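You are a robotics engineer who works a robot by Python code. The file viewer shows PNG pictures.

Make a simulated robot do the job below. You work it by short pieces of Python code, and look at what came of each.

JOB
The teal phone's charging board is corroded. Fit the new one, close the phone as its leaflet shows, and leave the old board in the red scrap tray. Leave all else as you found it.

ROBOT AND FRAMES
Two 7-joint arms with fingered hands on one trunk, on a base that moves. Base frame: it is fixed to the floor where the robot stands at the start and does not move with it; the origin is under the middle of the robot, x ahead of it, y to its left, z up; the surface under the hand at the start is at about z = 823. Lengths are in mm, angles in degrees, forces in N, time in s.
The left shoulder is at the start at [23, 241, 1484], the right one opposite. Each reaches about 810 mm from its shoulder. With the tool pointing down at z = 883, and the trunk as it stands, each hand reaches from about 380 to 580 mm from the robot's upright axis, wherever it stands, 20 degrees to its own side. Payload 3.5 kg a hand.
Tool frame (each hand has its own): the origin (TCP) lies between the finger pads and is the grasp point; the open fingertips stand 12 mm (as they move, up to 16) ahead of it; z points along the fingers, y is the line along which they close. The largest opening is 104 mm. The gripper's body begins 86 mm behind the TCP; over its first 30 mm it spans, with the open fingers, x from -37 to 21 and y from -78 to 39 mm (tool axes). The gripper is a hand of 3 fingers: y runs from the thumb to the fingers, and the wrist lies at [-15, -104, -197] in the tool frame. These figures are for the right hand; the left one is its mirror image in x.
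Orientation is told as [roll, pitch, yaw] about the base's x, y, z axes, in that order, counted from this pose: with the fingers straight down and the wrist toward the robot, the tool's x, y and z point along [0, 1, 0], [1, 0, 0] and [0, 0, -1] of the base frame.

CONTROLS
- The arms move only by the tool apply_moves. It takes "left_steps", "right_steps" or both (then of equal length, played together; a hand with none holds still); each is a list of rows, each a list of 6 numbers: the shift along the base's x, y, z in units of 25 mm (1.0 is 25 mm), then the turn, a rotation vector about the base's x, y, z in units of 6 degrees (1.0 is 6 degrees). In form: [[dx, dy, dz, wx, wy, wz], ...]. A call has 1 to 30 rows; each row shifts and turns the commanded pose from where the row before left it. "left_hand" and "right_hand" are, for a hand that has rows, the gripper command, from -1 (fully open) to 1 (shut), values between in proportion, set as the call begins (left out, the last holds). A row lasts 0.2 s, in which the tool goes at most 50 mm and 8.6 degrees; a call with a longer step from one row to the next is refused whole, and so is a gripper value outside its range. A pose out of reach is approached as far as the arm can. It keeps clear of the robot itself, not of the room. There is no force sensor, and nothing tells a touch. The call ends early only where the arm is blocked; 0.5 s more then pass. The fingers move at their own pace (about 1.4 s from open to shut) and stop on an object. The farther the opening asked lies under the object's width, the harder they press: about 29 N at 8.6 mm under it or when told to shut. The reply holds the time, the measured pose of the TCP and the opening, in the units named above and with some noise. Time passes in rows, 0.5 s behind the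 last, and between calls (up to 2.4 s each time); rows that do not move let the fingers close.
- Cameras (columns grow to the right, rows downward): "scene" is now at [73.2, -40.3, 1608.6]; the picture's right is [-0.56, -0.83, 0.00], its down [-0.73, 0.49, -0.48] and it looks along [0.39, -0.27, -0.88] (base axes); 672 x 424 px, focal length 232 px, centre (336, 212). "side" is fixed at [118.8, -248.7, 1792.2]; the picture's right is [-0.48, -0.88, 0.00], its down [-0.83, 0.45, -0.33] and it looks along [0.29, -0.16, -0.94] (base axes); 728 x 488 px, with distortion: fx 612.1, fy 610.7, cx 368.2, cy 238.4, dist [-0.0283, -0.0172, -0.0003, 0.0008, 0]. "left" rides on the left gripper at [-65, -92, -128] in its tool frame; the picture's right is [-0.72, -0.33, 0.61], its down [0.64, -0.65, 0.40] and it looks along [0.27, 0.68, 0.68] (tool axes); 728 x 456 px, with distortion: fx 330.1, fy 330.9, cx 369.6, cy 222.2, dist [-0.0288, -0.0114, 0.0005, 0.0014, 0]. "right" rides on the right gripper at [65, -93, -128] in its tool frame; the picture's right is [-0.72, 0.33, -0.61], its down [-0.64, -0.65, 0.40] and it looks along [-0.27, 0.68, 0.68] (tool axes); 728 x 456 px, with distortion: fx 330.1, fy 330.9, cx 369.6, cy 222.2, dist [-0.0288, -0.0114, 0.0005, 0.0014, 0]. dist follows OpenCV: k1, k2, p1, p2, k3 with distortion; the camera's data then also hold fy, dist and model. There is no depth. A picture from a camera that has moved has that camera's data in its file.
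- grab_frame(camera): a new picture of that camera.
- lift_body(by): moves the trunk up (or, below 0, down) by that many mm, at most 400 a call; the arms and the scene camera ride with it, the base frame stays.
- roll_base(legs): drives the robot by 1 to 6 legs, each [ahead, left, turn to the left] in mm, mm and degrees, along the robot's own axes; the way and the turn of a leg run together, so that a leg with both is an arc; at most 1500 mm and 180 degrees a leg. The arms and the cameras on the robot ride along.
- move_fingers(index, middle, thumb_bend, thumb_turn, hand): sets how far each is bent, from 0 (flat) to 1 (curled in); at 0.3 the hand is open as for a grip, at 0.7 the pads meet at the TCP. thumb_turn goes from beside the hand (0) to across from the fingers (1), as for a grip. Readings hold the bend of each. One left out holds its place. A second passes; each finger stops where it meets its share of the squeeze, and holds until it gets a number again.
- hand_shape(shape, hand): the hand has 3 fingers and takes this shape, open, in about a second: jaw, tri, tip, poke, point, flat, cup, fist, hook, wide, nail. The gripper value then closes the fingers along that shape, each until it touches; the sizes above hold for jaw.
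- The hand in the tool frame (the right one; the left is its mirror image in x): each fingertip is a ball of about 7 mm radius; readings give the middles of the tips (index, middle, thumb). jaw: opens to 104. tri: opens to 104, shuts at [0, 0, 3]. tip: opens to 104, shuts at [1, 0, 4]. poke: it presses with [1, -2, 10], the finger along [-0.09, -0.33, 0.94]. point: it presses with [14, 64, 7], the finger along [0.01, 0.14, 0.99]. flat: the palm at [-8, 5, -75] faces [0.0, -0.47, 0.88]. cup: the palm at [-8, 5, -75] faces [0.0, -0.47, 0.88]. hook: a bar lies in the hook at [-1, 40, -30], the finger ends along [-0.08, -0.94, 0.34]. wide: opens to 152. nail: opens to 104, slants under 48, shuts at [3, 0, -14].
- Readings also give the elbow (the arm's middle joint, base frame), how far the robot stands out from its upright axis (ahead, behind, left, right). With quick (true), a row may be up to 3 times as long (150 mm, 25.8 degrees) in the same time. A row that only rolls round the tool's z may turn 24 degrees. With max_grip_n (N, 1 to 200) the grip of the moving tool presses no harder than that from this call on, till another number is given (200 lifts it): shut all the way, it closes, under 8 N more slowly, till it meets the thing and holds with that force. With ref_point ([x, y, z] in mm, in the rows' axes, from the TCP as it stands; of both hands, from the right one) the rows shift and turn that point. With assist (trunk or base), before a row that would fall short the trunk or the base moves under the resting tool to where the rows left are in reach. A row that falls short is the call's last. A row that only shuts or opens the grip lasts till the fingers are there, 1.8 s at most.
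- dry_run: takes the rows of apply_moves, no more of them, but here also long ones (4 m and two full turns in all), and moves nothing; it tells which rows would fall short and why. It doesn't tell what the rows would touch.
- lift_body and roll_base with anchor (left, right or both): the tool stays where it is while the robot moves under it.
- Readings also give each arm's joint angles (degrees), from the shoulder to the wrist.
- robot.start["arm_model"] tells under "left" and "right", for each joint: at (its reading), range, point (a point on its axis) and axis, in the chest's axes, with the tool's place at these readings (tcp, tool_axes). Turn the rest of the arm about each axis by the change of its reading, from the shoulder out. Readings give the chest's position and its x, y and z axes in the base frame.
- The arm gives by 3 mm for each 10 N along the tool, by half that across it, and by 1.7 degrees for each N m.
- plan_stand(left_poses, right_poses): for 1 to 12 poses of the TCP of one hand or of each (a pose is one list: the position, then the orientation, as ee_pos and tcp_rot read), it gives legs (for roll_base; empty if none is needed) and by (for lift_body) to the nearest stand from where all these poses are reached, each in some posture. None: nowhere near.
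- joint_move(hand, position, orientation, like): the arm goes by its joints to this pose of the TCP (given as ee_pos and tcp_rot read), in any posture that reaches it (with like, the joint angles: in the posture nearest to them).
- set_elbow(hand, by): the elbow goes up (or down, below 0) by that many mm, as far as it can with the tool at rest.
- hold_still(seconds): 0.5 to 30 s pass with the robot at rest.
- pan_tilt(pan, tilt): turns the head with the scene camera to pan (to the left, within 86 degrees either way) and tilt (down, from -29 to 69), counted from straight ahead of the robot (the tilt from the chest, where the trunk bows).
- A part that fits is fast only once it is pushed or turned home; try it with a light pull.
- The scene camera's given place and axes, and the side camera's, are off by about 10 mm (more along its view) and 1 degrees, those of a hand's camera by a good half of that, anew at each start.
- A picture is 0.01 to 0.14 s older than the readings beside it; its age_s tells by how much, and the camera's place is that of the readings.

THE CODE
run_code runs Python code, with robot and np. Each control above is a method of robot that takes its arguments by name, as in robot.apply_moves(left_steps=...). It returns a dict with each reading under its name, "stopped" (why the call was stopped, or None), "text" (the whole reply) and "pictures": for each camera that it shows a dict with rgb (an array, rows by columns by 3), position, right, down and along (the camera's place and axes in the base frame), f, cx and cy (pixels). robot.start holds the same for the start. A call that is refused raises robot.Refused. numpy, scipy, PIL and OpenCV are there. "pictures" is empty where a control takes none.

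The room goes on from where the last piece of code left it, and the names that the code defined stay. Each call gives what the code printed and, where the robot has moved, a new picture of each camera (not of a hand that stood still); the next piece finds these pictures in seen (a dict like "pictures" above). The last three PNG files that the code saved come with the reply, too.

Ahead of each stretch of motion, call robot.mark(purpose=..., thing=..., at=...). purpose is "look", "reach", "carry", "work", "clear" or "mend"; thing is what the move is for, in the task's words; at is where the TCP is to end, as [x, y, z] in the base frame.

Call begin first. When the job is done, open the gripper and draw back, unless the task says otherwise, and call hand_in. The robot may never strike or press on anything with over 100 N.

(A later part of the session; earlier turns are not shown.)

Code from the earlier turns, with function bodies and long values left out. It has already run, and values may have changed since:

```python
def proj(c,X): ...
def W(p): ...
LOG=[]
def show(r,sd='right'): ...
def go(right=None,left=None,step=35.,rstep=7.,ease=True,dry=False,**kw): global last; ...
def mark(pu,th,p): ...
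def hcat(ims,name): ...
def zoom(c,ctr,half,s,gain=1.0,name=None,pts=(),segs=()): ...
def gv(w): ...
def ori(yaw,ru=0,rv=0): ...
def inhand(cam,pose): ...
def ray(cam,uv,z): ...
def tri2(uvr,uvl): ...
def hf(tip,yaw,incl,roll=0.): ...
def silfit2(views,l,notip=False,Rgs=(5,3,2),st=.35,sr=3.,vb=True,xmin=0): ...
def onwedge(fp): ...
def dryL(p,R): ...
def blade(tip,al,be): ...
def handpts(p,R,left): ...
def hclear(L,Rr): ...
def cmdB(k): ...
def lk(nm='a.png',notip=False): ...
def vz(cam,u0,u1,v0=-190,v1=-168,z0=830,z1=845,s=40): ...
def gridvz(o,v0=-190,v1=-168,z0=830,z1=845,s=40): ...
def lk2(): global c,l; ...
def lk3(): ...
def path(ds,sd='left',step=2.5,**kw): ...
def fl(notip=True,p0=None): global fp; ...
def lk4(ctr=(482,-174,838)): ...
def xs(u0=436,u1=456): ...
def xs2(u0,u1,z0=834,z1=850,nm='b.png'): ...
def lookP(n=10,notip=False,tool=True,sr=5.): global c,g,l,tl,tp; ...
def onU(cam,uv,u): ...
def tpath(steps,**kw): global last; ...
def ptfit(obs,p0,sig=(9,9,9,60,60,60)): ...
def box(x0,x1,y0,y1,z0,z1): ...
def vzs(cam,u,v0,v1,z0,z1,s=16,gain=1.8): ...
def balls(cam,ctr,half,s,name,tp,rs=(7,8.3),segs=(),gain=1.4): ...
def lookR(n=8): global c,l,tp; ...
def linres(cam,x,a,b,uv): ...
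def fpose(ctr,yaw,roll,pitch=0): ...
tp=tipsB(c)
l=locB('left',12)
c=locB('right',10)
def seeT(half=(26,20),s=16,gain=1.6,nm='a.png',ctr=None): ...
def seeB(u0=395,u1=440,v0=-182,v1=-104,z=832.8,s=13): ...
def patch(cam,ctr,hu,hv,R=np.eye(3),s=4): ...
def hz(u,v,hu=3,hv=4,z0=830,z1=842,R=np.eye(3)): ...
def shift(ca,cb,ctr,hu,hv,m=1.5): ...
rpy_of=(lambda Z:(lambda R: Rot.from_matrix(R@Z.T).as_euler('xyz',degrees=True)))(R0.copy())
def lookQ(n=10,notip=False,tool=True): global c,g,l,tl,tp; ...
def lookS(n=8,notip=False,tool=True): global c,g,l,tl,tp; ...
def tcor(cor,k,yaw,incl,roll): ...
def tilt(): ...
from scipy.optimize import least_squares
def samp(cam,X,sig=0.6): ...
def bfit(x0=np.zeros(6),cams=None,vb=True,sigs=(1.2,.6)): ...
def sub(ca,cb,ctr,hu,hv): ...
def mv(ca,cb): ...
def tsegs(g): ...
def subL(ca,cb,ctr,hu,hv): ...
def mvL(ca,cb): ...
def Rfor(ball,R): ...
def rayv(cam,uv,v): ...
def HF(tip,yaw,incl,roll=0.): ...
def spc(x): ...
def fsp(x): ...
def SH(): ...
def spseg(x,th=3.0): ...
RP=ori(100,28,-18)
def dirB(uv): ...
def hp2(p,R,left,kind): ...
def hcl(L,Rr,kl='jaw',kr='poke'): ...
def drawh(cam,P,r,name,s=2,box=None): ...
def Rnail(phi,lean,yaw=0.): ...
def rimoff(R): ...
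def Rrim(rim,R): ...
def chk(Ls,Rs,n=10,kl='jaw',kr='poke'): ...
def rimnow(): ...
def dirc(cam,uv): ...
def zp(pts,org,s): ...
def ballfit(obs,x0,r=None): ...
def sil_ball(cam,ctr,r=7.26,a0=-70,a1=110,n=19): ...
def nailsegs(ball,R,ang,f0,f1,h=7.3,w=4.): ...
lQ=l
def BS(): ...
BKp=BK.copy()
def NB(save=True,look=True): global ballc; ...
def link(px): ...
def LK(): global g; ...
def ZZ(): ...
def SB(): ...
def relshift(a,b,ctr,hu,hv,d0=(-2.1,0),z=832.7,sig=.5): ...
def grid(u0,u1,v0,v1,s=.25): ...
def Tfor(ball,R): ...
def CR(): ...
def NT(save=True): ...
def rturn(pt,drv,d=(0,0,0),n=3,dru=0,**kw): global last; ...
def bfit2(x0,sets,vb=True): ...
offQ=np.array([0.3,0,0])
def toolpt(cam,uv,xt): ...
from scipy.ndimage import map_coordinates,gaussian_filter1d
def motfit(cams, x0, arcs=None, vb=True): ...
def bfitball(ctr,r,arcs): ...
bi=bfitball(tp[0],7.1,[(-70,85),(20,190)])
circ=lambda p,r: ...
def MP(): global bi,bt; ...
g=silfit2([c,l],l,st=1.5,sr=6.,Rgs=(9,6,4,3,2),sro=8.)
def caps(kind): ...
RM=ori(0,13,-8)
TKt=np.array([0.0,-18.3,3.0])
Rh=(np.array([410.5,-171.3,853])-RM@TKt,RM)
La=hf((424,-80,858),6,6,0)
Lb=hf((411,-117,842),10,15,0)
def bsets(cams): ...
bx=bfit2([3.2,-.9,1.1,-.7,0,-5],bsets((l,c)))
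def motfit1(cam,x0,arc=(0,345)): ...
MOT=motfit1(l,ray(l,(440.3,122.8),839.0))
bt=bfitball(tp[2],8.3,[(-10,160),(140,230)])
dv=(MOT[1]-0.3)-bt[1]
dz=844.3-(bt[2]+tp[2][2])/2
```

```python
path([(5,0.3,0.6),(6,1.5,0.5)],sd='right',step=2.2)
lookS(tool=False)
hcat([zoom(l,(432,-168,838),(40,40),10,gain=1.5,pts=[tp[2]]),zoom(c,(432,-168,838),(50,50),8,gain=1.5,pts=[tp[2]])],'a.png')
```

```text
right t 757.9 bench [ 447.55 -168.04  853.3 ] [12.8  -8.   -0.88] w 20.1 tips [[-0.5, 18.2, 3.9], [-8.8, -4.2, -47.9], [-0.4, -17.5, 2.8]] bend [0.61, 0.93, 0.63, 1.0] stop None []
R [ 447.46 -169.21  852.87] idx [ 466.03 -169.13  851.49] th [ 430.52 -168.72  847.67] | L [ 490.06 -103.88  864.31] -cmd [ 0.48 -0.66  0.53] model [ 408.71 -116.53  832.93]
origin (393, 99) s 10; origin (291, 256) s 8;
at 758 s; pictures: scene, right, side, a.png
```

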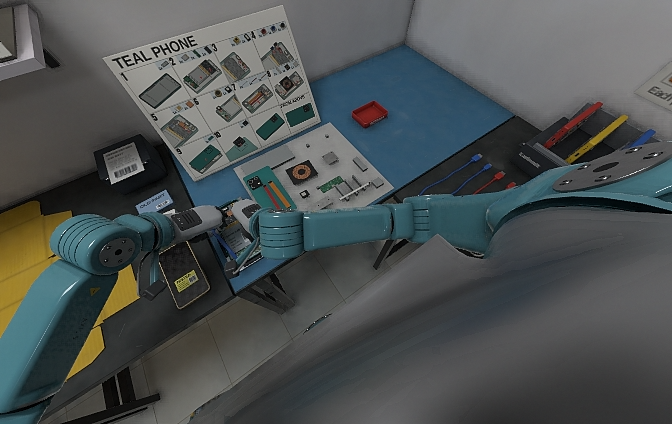

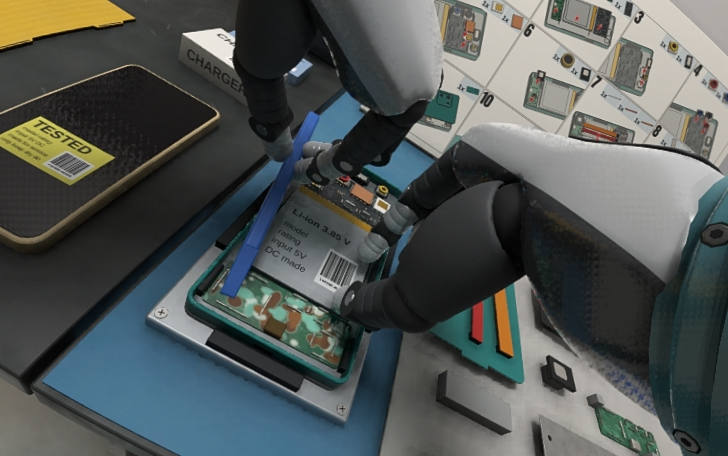

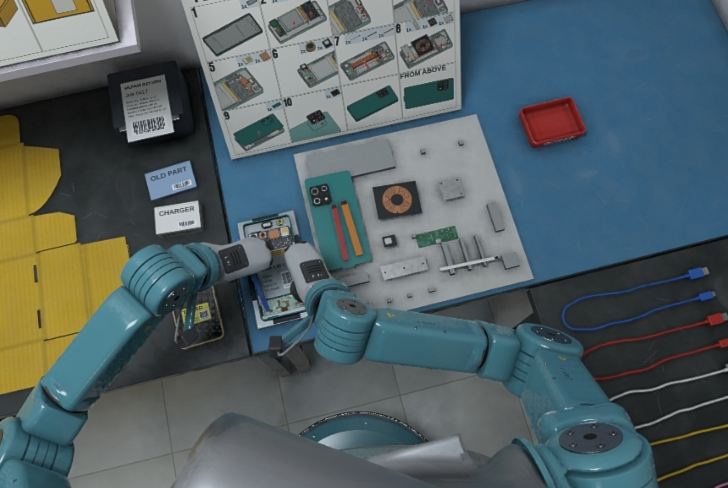

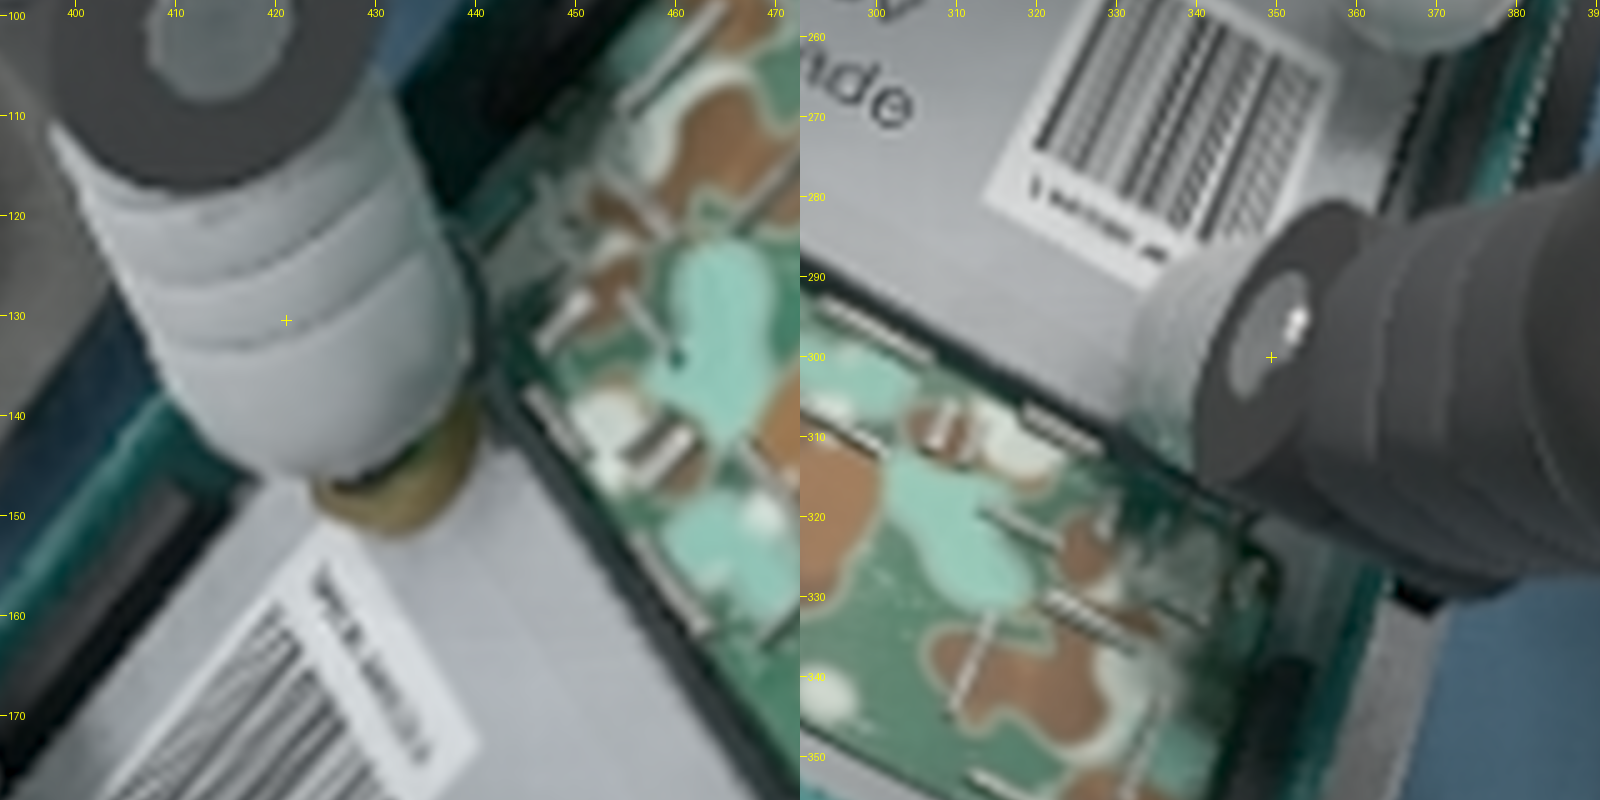

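```python
P_=np.array([ray(l,p,835.9)[:2] for p in ((431,152.2),(436,149.8),(439.7,144),(440.5,139.5))])
s=least_squares(lambda p:np.linalg.norm(P_-p,axis=1)-5.0,[435,-167]); print(s.x,s.fun)
bt=bfitball(tp[2],8.3,[(-10,160),(140,230)])
Lr=hf((436,-62,858),6,8,0)
d=np.r_[s.x-bt[:2]+[0.3,0],0]
print(d)
pR,RR=cmdB('right')
chk([cmdB('left'),hf((414,-112,846),10,14,0),Lr,Lr],[(pR,RR),(pR,RR),(pR+d,RR),(pR+d+[59,2,0],RR)],4,'jaw','tip')
```

```text
[ 433.76 -167.78] [ 0.08 -0.06 -0.03  0.08]
[ 429.58 -168.18  846.85] 0.18
[4.48 0.4  0.  ]
[(15, 839, 850), (16, 839, 854), (18, 839, 858), (20, 839, 862), (20, 839, 862), (36, 839, 863), (53, 839, 864), (70, 839, 866), (70, 839, 866), (66, 839, 866), (66, 839, 866), (65, 839, 866)]
at 758 s; pictures: none, as the robot has not moved
```

```python
mark('carry','vibration motor',(pR+d+[59,3,0]))
go(left=[hf((412,-115,843),10,15,0),hf((420,-105,850),9,12,0),Lr],right=[(pR+[0,0,3.2],RR),(pR+d+[0,0,3.2],RR),(pR+d+[0,0,-0.2],RR)],step=12)
path([(30,2.5,0)],sd='right',step=7)
lookS(tool=False)
hcat([zoom(l,(460,-165,838),(50,50),8,gain=1.5,pts=[tp[2]]),zoom(c,(460,-165,838),(50,50),8,gain=1.5,pts=[tp[2]])],'a.png')
```

```text
right t 759.9 bench [ 451.08 -167.31  853.  ] [12.9  -8.   -0.88] w 22.3 tips [[-0.5, 18.2, 3.9], [-8.8, -4.2, -47.9], [0.0, -18.0, 2.2]] bend [0.61, 0.93, 0.61, 1.0] stop None []
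left t 759.9 bench [521.41 -55.41 879.8 ] [ 12.1    1.5  -85.78] w 4.1 tips [[-4.7, 7.2, 4.2], [12.4, 7.5, 2.9], [0.2, -11.2, 2.8]] bend [0.7, 0.7, 0.67, 1.0] stop None []
right t 761.4 bench [ 481.89 -165.68  849.4 ] [13.   -7.8  -1.28] w 24.1 tips [[-0.5, 18.2, 3.9], [-8.8, -4.2, -47.9], [-0.3, -20.1, 2.8]] bend [0.61, 0.93, 0.6, 1.0] stop None []
R [ 481.61 -166.73  851.74] idx [ 500.17 -166.76  850.32] th [ 462.08 -165.95  846.26] | L [520.57 -54.81 880.18] -cmd [-0.68 -0.41  1.26] model [435.49 -62.33 858.53]
origin (370, 68) s 8; origin (288, 264) s 8;
at 761 s; pictures: scene, right, left, side, a.png
```

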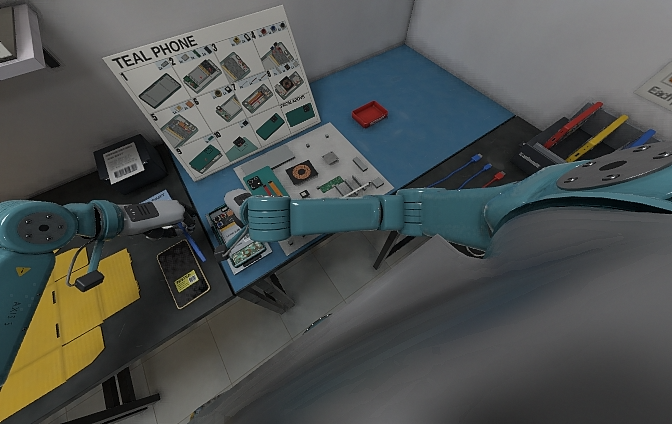

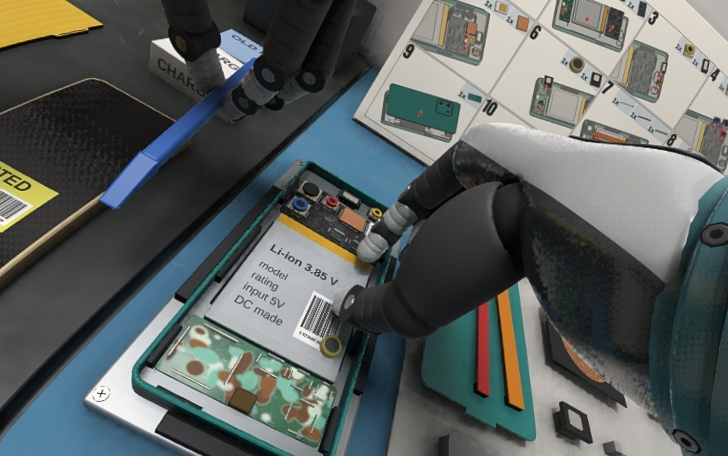

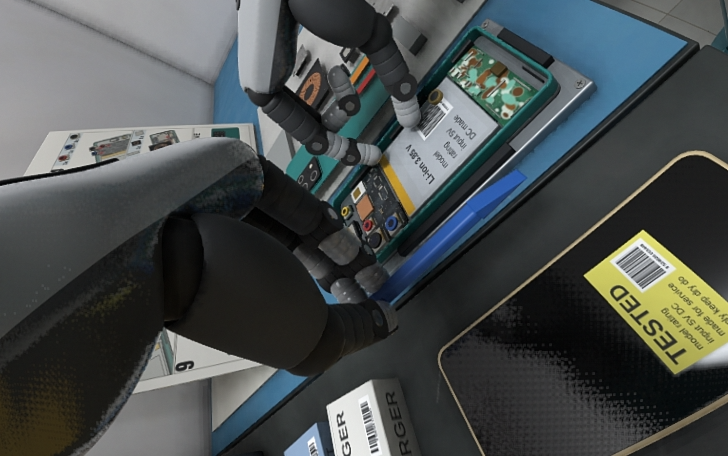

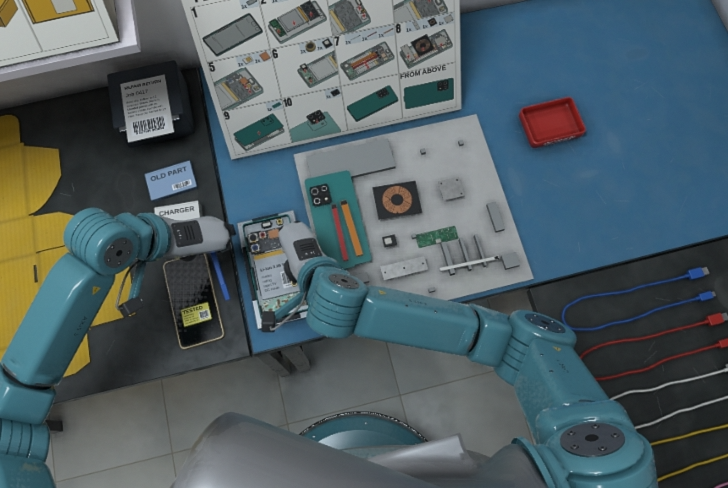

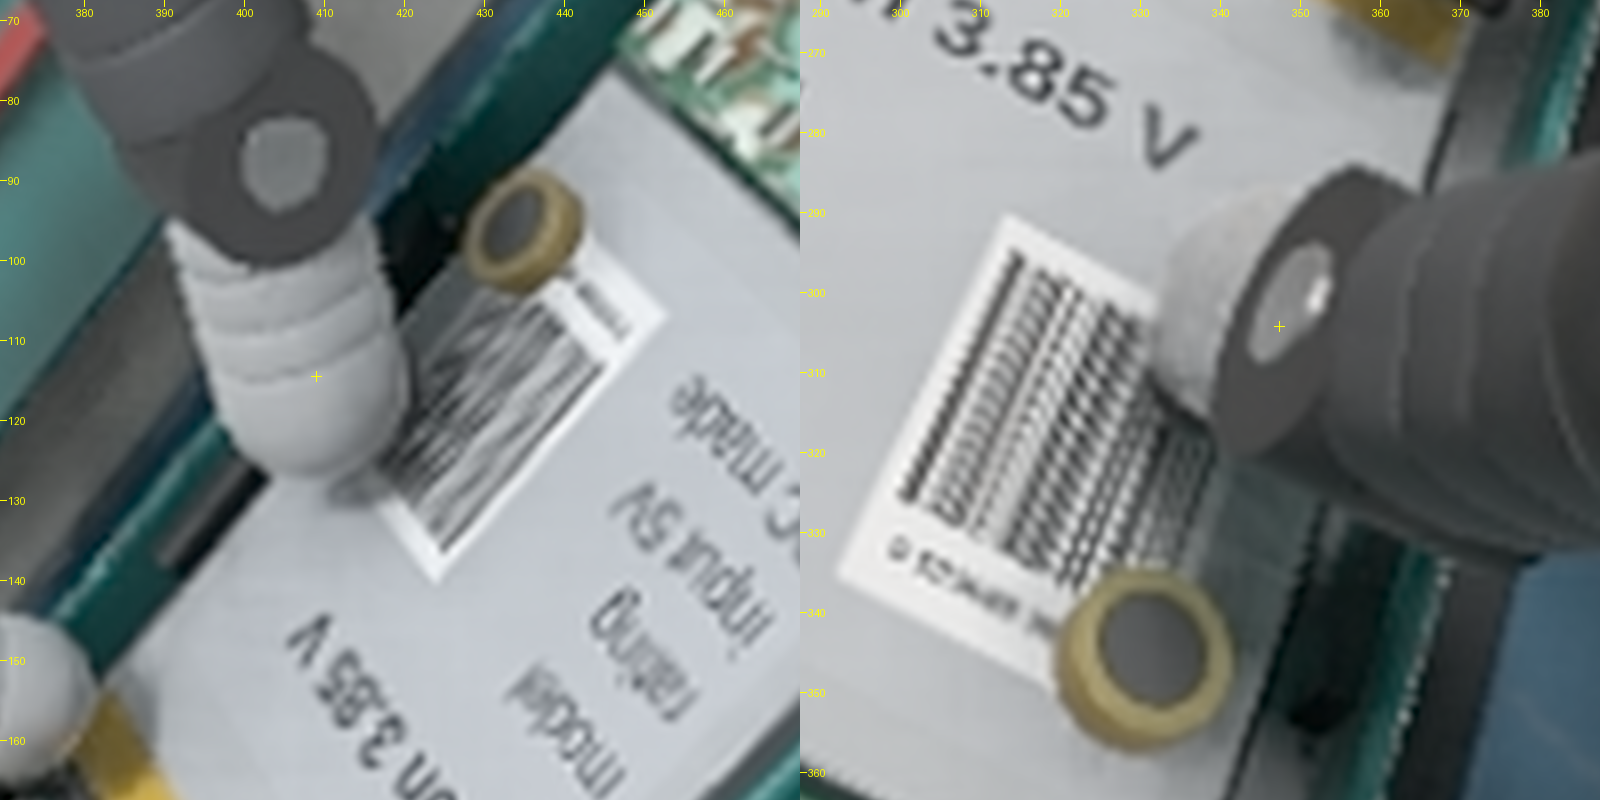

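```python
MOT=motfit([l,c],tri2((331.5,344.3),(433.7,95.5))[0])
BK=np.array(BKp,float); print(BK,rpy_of(RP))
Ra=(np.array([470,-185,875.]),ori(35,18,-11)); Rb_=Rfor((MOT[0],MOT[1],853),RP)
chk([cmdB('left')]*3,[cmdB('right'),Ra,Rb_],5,'jaw','poke')
print(hcl(cmdB('left'),Rfor((494,-164,845),RP)))
mark('mend','vibration motor',Rb_[0])
go(right=[(cmdB('right')[0]+[0,-2,12],ori(8,14,-9)),Ra],step=20,rstep=8)
r=robot.hand_shape(shape='poke',hand='right'); last=r; LOG.append(r); show(r)
go(right=[Rb_],step=20,rstep=8)
def PB(ctr=None,half=42,pts=()):
    global bi
    lookS(tool=False); bi=c['tcp']+c['Rt']@BK; print('ball(model)',bi.round(2),'read',tp[0].round(1),'R-cmd',(c['tcp']-cmdB('right')[0]).round(2))
    ctr=bi-[0,0,7] if ctr is None else ctr; s=400/half
    hcat([zoom(l,ctr,(half,half),s,gain=1.5,pts=[bi,*pts]),zoom(c,ctr,(half,half),s,gain=1.5,pts=[bi,*pts])],'a.png')
PB(pts=[MOT])
```

```text
motor [ 443.06 -167.27  839.27] r_dark 3.52 med 0.05
[1.46 0.91 3.62] [-24.01 -23.77 105.13]
[(63, 843, 866), (64, 848, 866), (66, 853, 866), (69, 859, 866), (72, 864, 866), (72, 864, 866), (72, 859, 866), (72, 854, 866), (71, 849, 866), (76, 845, 866)]
(53, array([505., -86., 918.]), array([ 492., -156.,  897.]))
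right t 763.0 bench [ 470.8  -182.79  873.2 ] [  8.7  -19.5   33.12] w 24.1 tips [[-0.5, 18.2, 3.9], [-8.8, -4.2, -47.9], [-0.3, -20.1, 2.8]] bend [0.61, 0.93, 0.6, 1.0] stop None []
right t 764.6 bench [ 470.65 -182.62  872.9 ] [  8.7  -19.2   33.22] w 0.0 tips [[0.7, 8.4, 5.3], [-8.8, -3.9, -42.4], [9.7, 0.4, -38.4]] bend [0.65, 0.9, 1.0, 0.95] stop None []
right t 767.2 bench [ 445.32 -168.22  852.8 ] [-24.   -23.7  105.12] w 0.0 tips [[1.7, 0.6, 3.5], [-8.9, -2.7, -46.7], [5.8, -3.3, -40.6]] bend [0.71, 0.93, 1.0, 1.0] stop None []
R [ 443.77 -167.86  854.15] idx [ 443.1  -165.86  850.83] th [ 427.1  -189.87  884.66] | L [520.57 -54.75 880.14] -cmd [-0.68 -0.34  1.23] model [435.48 -62.26 858.53]
ball(model) [ 443.28 -165.51  850.94] read [ 443.1 -165.9  850.8] R-cmd [ 0.21  1.76 -2.05]
origin (388, 52) s 9.523809523809524; origin (305, 233) s 9.523809523809524;
at 767 s; pictures: scene, right, side, a.png
```

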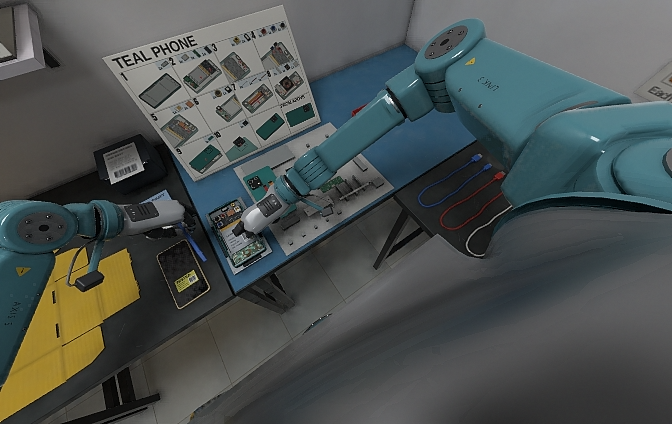

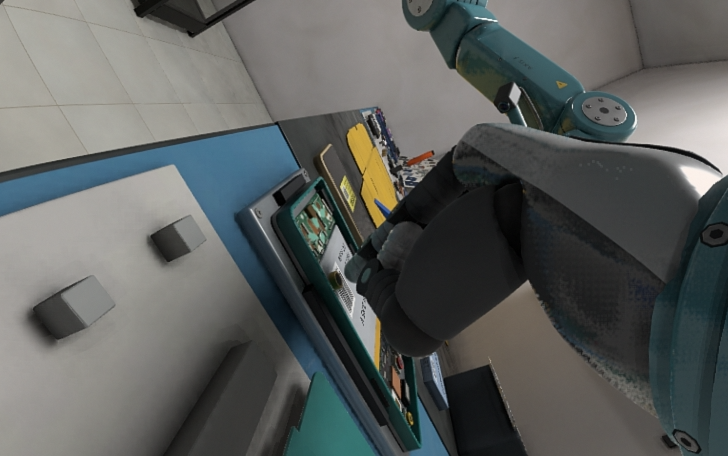

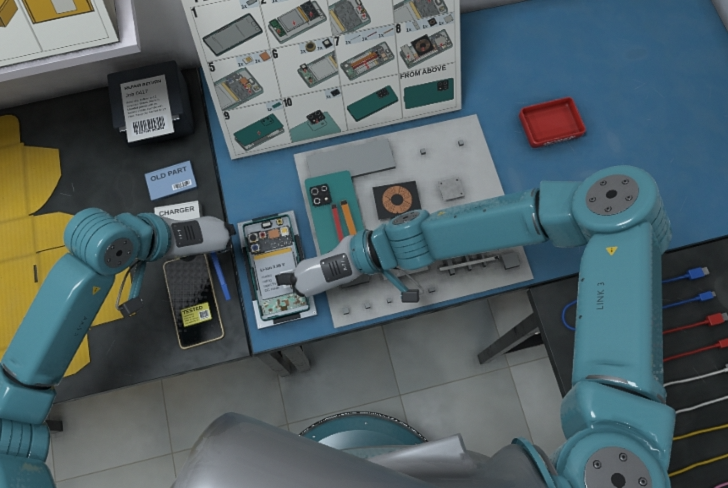

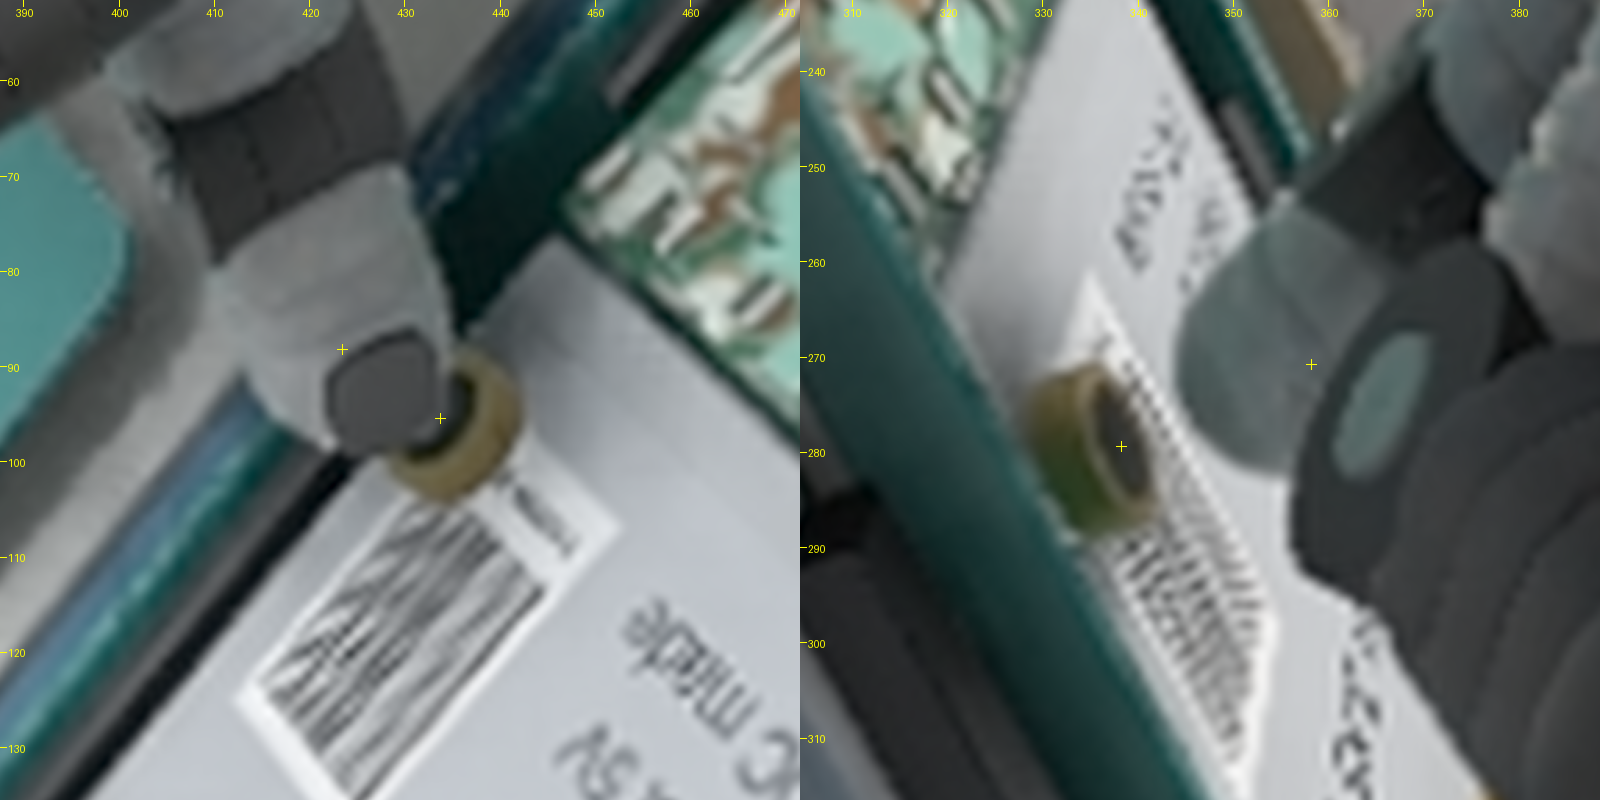

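```python
mark('carry','vibration motor',Rfor((494,-164,845),RP)[0])
path([(-0.3,-1.8,-3.4),(0,0,-3.4),(20,1.2,0)],sd='right',step=4.5)
PB()
```

```text
right t 769.0 bench [ 462.02 -169.18  847.2 ] [-23.9  -23.8  105.02] w 0.0 tips [[1.7, 0.6, 3.5], [-8.9, -2.7, -46.7], [5.8, -3.3, -40.6]] bend [0.71, 0.93, 1.0, 1.0] stop None []
R [ 461.86 -169.07  848.49] idx [ 461.19 -167.06  845.17] th [ 445.2  -191.11  878.97] | L [520.32 -54.76 880.13] -cmd [-0.93 -0.35  1.22] model [435.25 -62.28 858.49]
ball(model) [ 461.38 -166.71  845.28] read [ 461.2 -167.1  845.2] R-cmd [-1.39  1.16 -0.92]
origin (375, 77) s 9.523809523809524; origin (305, 233) s 9.523809523809524;
at 769 s; pictures: scene, right, side, a.png
```

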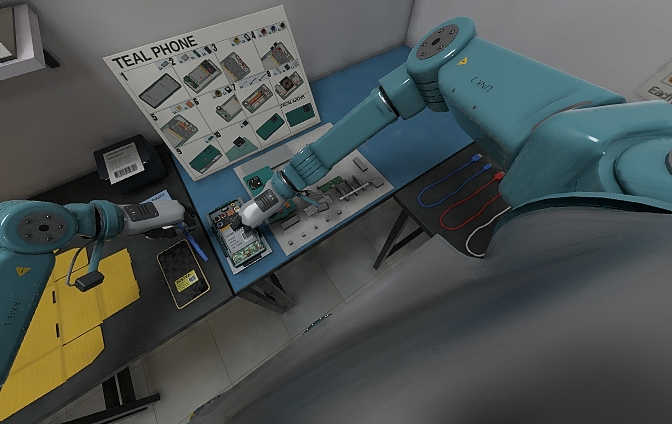

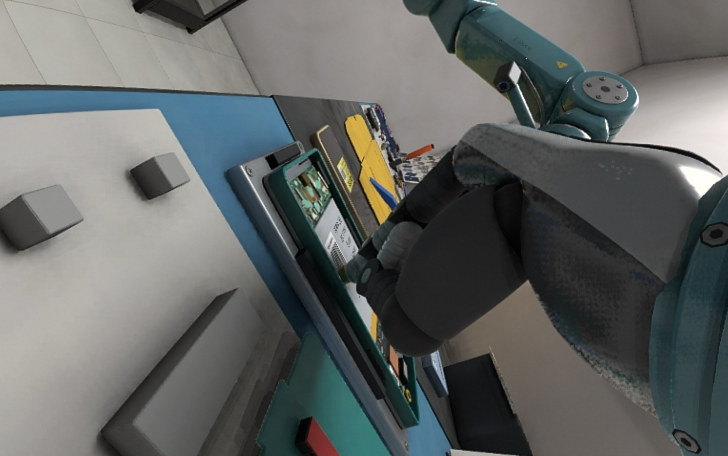

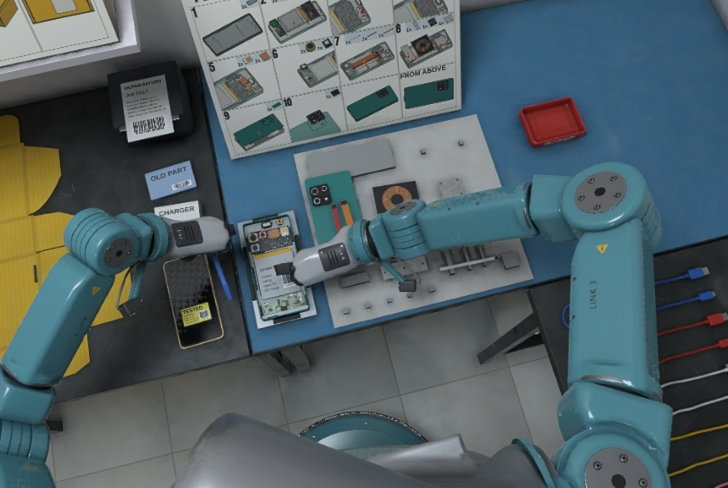

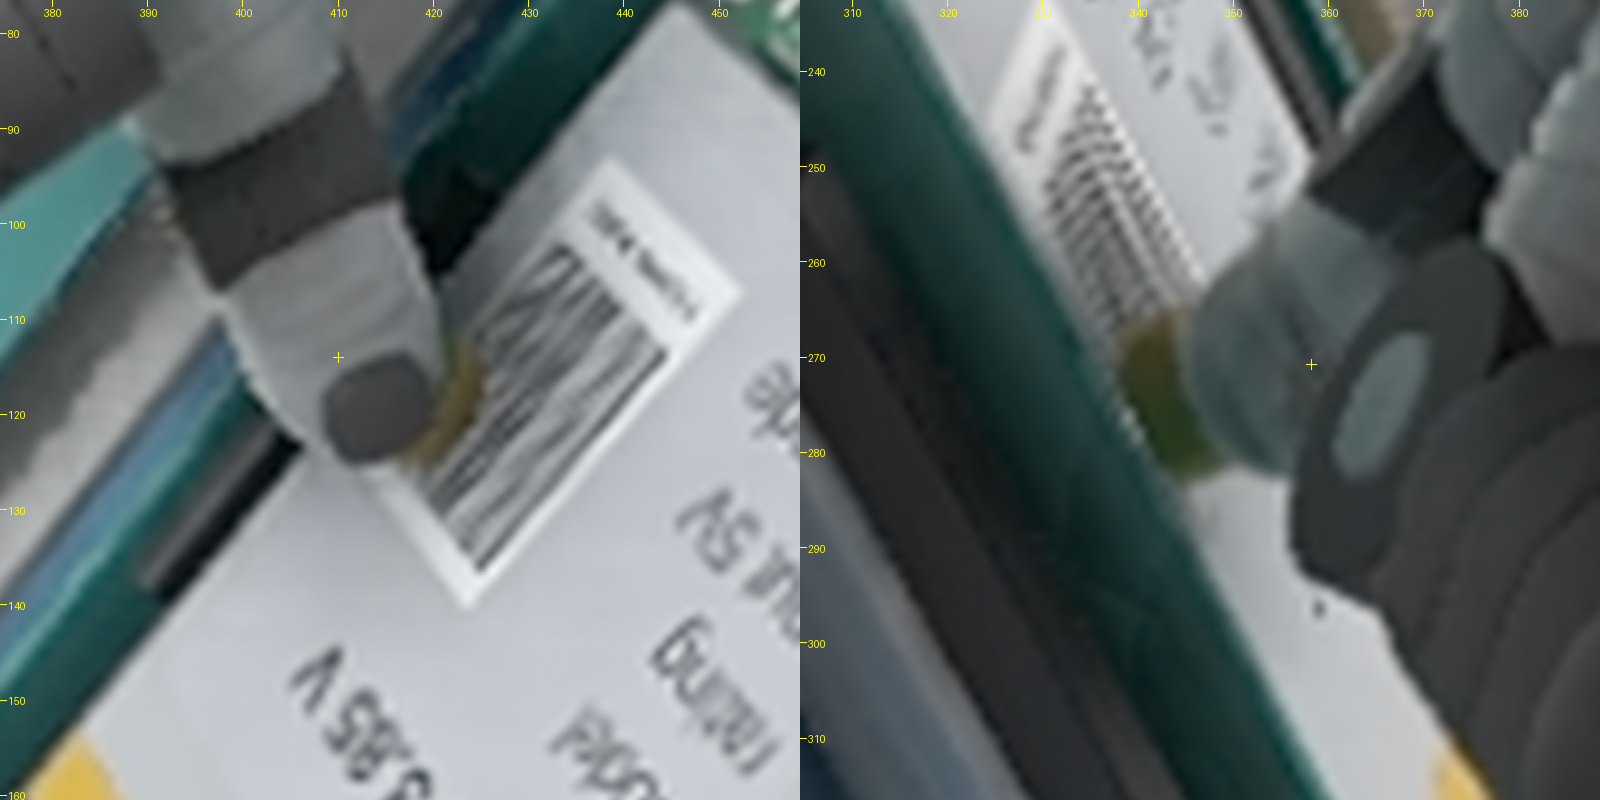

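```python
print(last['time_s'],cmdB('right')[0])
path([(32,1.2,0),(0,0,8)],sd='right',step=5.5)
PB()
```

```text
769.0 [ 463.26 -170.22  849.4 ]
right t 770.9 bench [ 495.32 -166.78  856.3 ] [-23.9  -23.7  104.92] w 0.0 tips [[1.7, 0.6, 3.5], [-8.9, -2.7, -46.7], [5.8, -3.3, -40.6]] bend [0.7, 0.93, 1.0, 1.0] stop None []
R [ 497.39 -168.82  857.36] idx [ 496.72 -166.81  854.04] th [ 480.71 -190.8   887.88] | L [520.5  -54.73 880.31] -cmd [-0.75 -0.33  1.4 ] model [435.42 -62.23 858.68]
ball(model) [ 496.91 -166.46  854.15] read [ 496.7 -166.8  854. ] R-cmd [ 2.14  0.21 -0.04]
origin (335, 110) s 9.523809523809524; origin (305, 233) s 9.523809523809524;
at 771 s; pictures: scene, right, side, a.png
```

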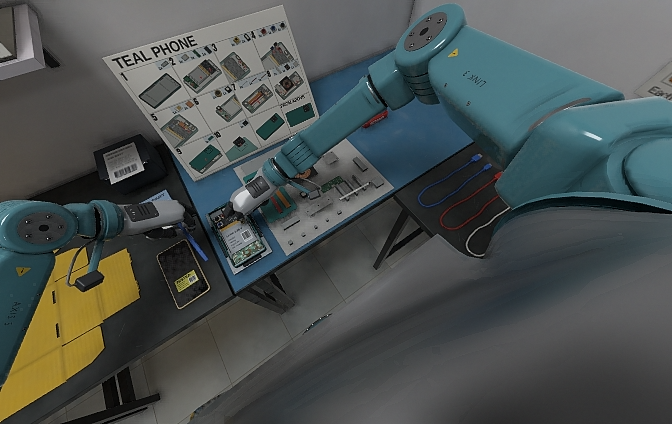

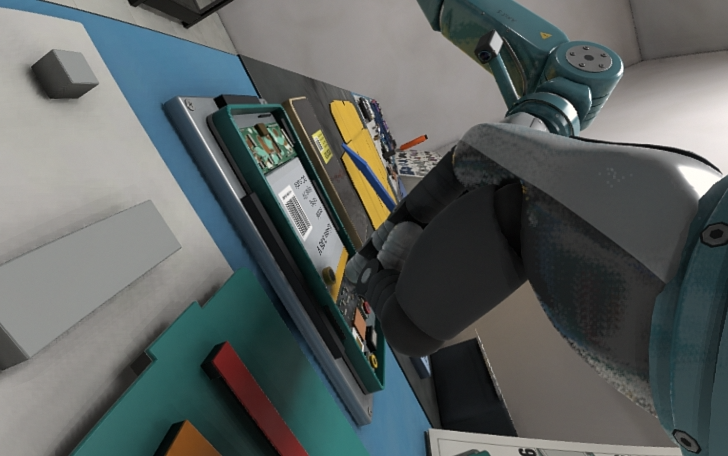

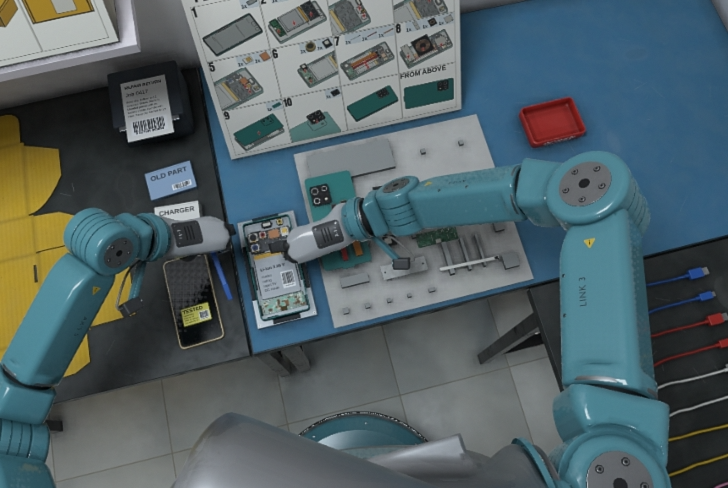

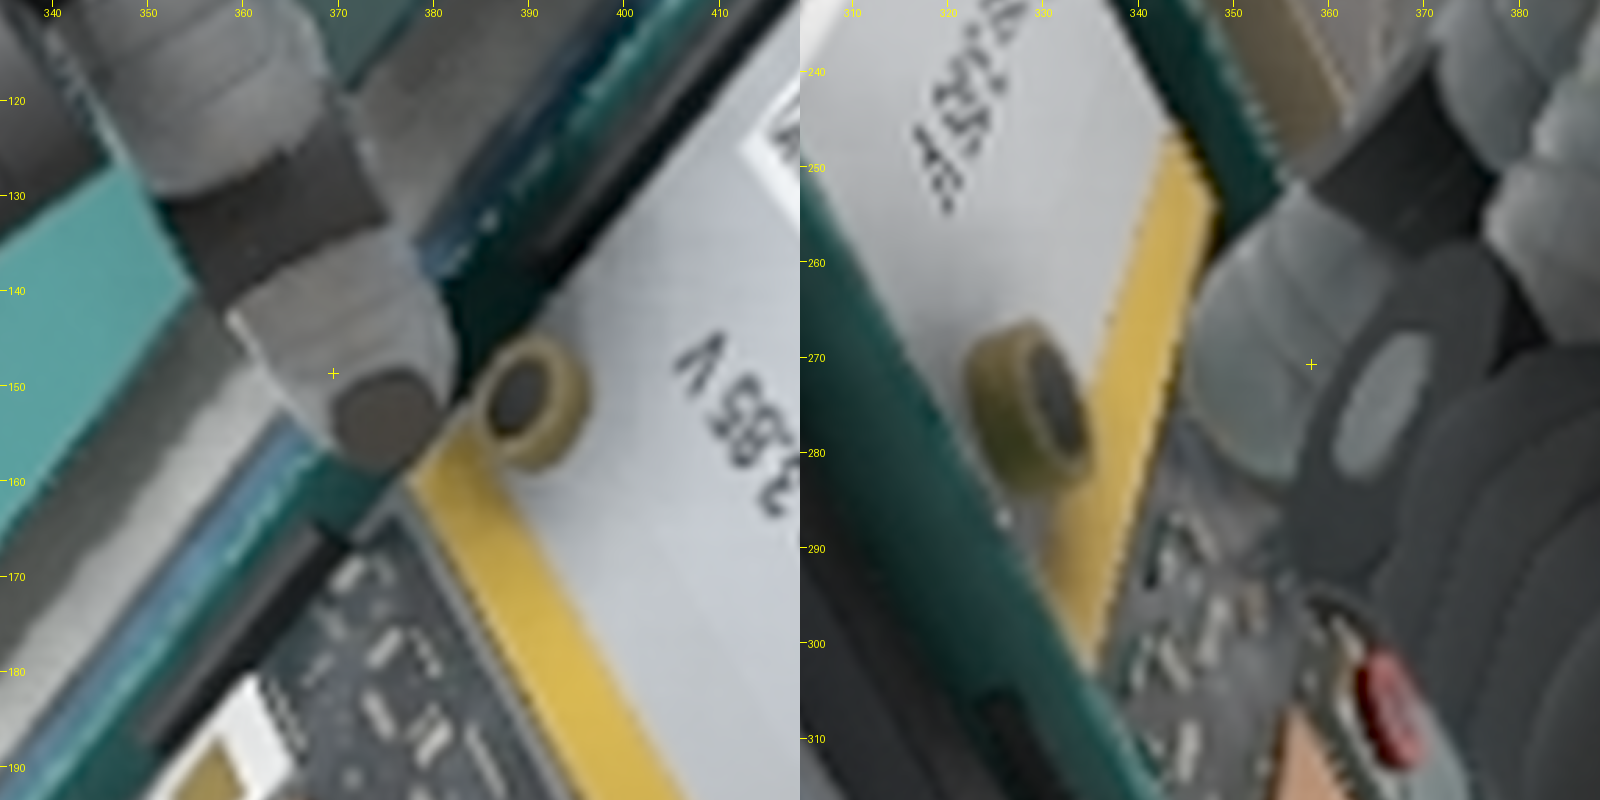

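```python
MOT=motfit([l,c],tri2((331.5,275.3),(389.2,151.3))[0])
Rs=Rfor((406.8,-143.8,849),RP); Lr2=hf((452,-122,848),18,10,0)
chk([cmdB('left'),cmdB('left'),Lr2],[cmdB('right'),Rfor((430,-152,856),RP),Rs],5,'jaw','poke')
for b in ((423.5,-173.5,842),):
    for R_ in (RP,ori(100,39,-18),ori(100,17,-18)): print(hcl(hf((420,-140,834.8),15,9,0),Rfor(b,R_)),(Rfor(b,R_)[0]+R_@np.array([70,-104,-140])).round(0))
mark('reach','old charging board',Rs[0])
go(right=[Rfor((440,-154,857),RP),Rs],step=20)
go(left=[hf((446,-100,855),14,9,0),Lr2],step=16)
PB(ctr=(415,-143,836),half=70)
g=silfit2([c,l],l,st=1.5,sr=6.,Rgs=(9,6,4,3,2),sro=8.)
```

```text
motor [ 491.79 -165.63  839.71] r_dark 3.45 med 0.31
[(53, 846, 866), (54, 846, 866), (58, 847, 866), (65, 847, 866), (74, 848, 866), (74, 848, 866), (75, 846, 864), (78, 844, 862), (84, 842, 860), (93, 841, 858)]
(46, array([ 488., -153.,  908.]), array([ 422., -166.,  894.])) [ 343. -338.  894.]
(49, array([ 485., -154.,  919.]), array([ 421., -176.,  895.])) [ 347. -347.  862.]
(45, array([ 488., -153.,  908.]), array([ 422., -156.,  892.])) [ 338. -323.  924.]
right t 772.4 bench [ 407.71 -144.13  853.  ] [-24.   -23.6  105.02] w 0.0 tips [[2.0, 0.1, 2.3], [-8.9, -2.7, -46.7], [5.8, -3.3, -40.6]] bend [0.71, 0.93, 1.0, 1.0] stop None []
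left t 773.8 bench [533.83 -96.5  871.8 ] [ 13.8    1.4  -73.88] w 3.4 tips [[-6.6, 6.5, 4.6], [10.5, 6.7, 4.1], [0.1, -10.7, 2.7]] bend [0.69, 0.7, 0.67, 1.0] stop None []
R [ 406.82 -144.36  852.4 ] idx [ 405.63 -143.37  849.77] th [ 390.19 -166.43  882.88] | L [533.71 -96.28 873.07] -cmd [0.64 0.81 1.19] model [ 452.6  -120.77  848.87]
ball(model) [ 406.33 -142.01  849.2 ] read [ 405.6 -143.4  849.8] R-cmd [-0.47  1.79  0.2 ]
origin (525, 22) s 5.714285714285714; origin (273, 223) s 5.714285714285714; sil n [9, 57] med 0.14 x [-0.37  0.03  0.93 -4.96  1.66  1.79] tool tip [ 454.23 -122.95  847.07] yaw 19.5 incl 11.9 roll -4.5
at 774 s; pictures: scene, right, left, side, a.png
```

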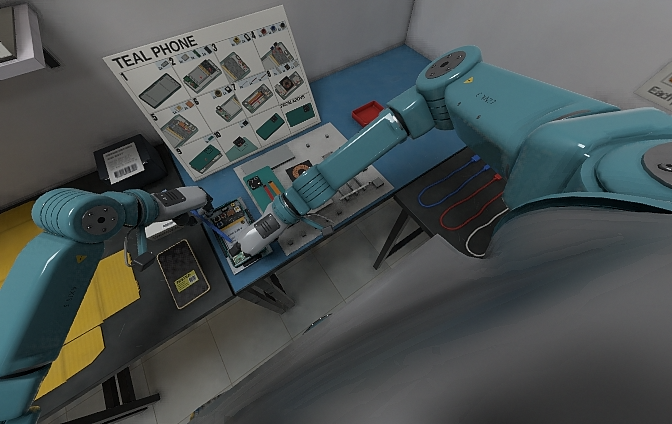

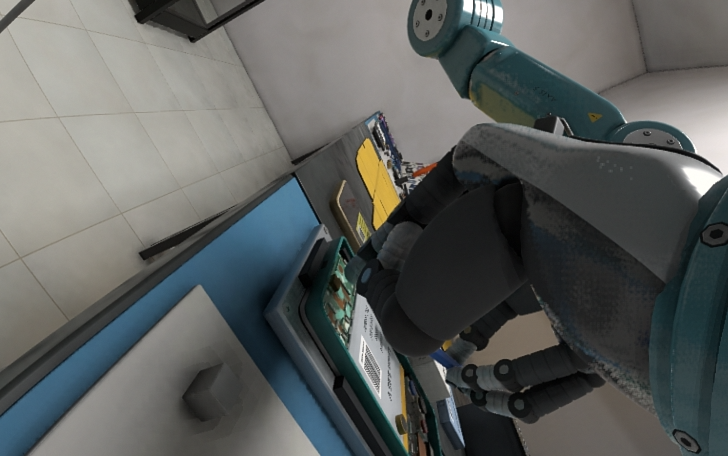

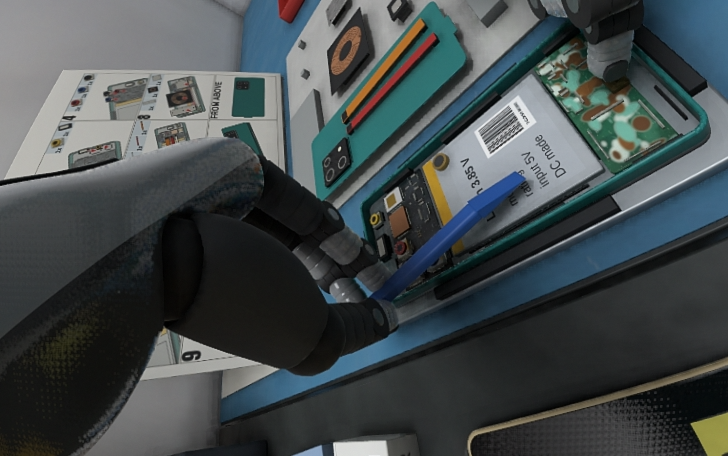

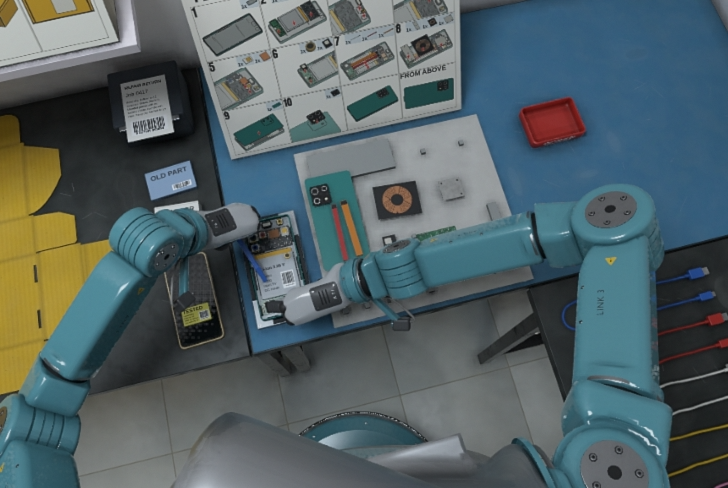

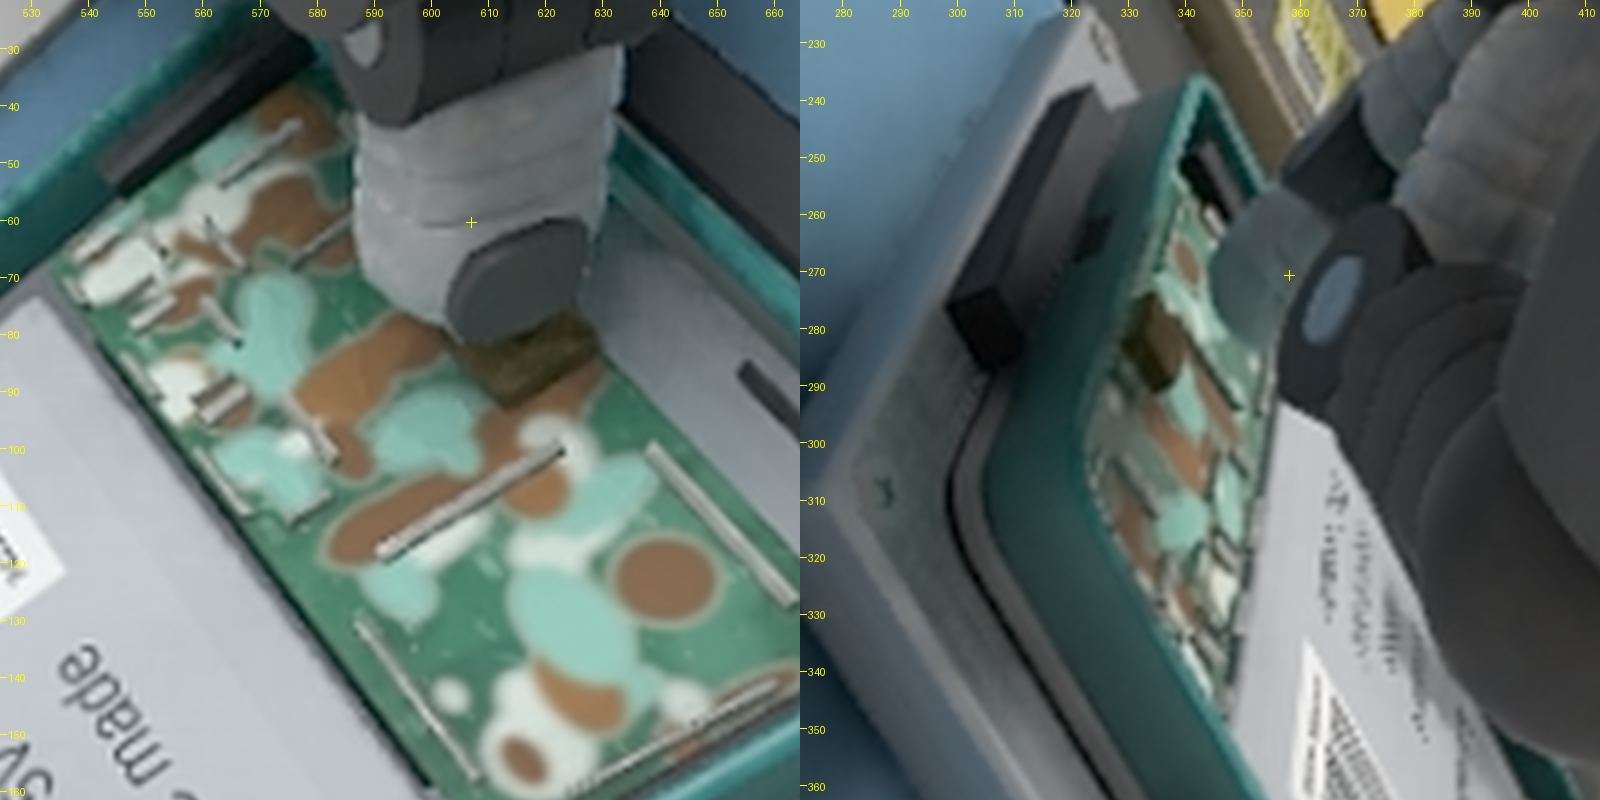

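```python
lT,cT=l,c
mark('work','old charging board',Rfor((411,-143.8,842),RP)[0])
path([(0,-1.3,-4.2),(0,0,-4.0),(5.5,0,0),(-1.0,0,3),(0,0,5)],sd='right',step=2.6)
PB(ctr=(418,-150,836),half=70)
for nm,ctr,hu,hv in (('left',(412,-118),6,6),('right',(420,-165),4,6),('bat',(442,-160),5,8)): print(nm,relshift(lT,l,ctr,hu,hv,(1.5 if nm!='bat' else 0.01,0.01),z=834))
```

```text
right t 775.9 bench [ 412.38 -146.93  849.9 ] [-23.9  -23.7  105.12] w 0.0 tips [[1.6, 1.0, 3.7], [-8.9, -2.7, -46.7], [5.8, -3.3, -40.6]] bend [0.71, 0.93, 1.0, 1.0] stop None []
R [ 413.5  -147.82  851.24] idx [ 412.89 -145.36  847.95] th [ 396.82 -169.8   881.75] | L [533.77 -95.9  873.24] -cmd [0.71 1.18 1.36] model [ 452.66 -120.31  849.  ]
ball(model) [ 413.01 -145.46  848.03] read [ 412.9 -145.4  847.9] R-cmd [ 1.71 -0.36 -0.76]
origin (509, 16) s 5.714285714285714; origin (271, 220) s 5.714285714285714; left (array([ 1.  , -0.23]), np.float32(0.06))
right (array([ 1.05, -0.28]), np.float32(0.26))
bat (array([ 0.1 , -0.03]), np.float32(0.25))
at 776 s; pictures: scene, right, side, a.png
```

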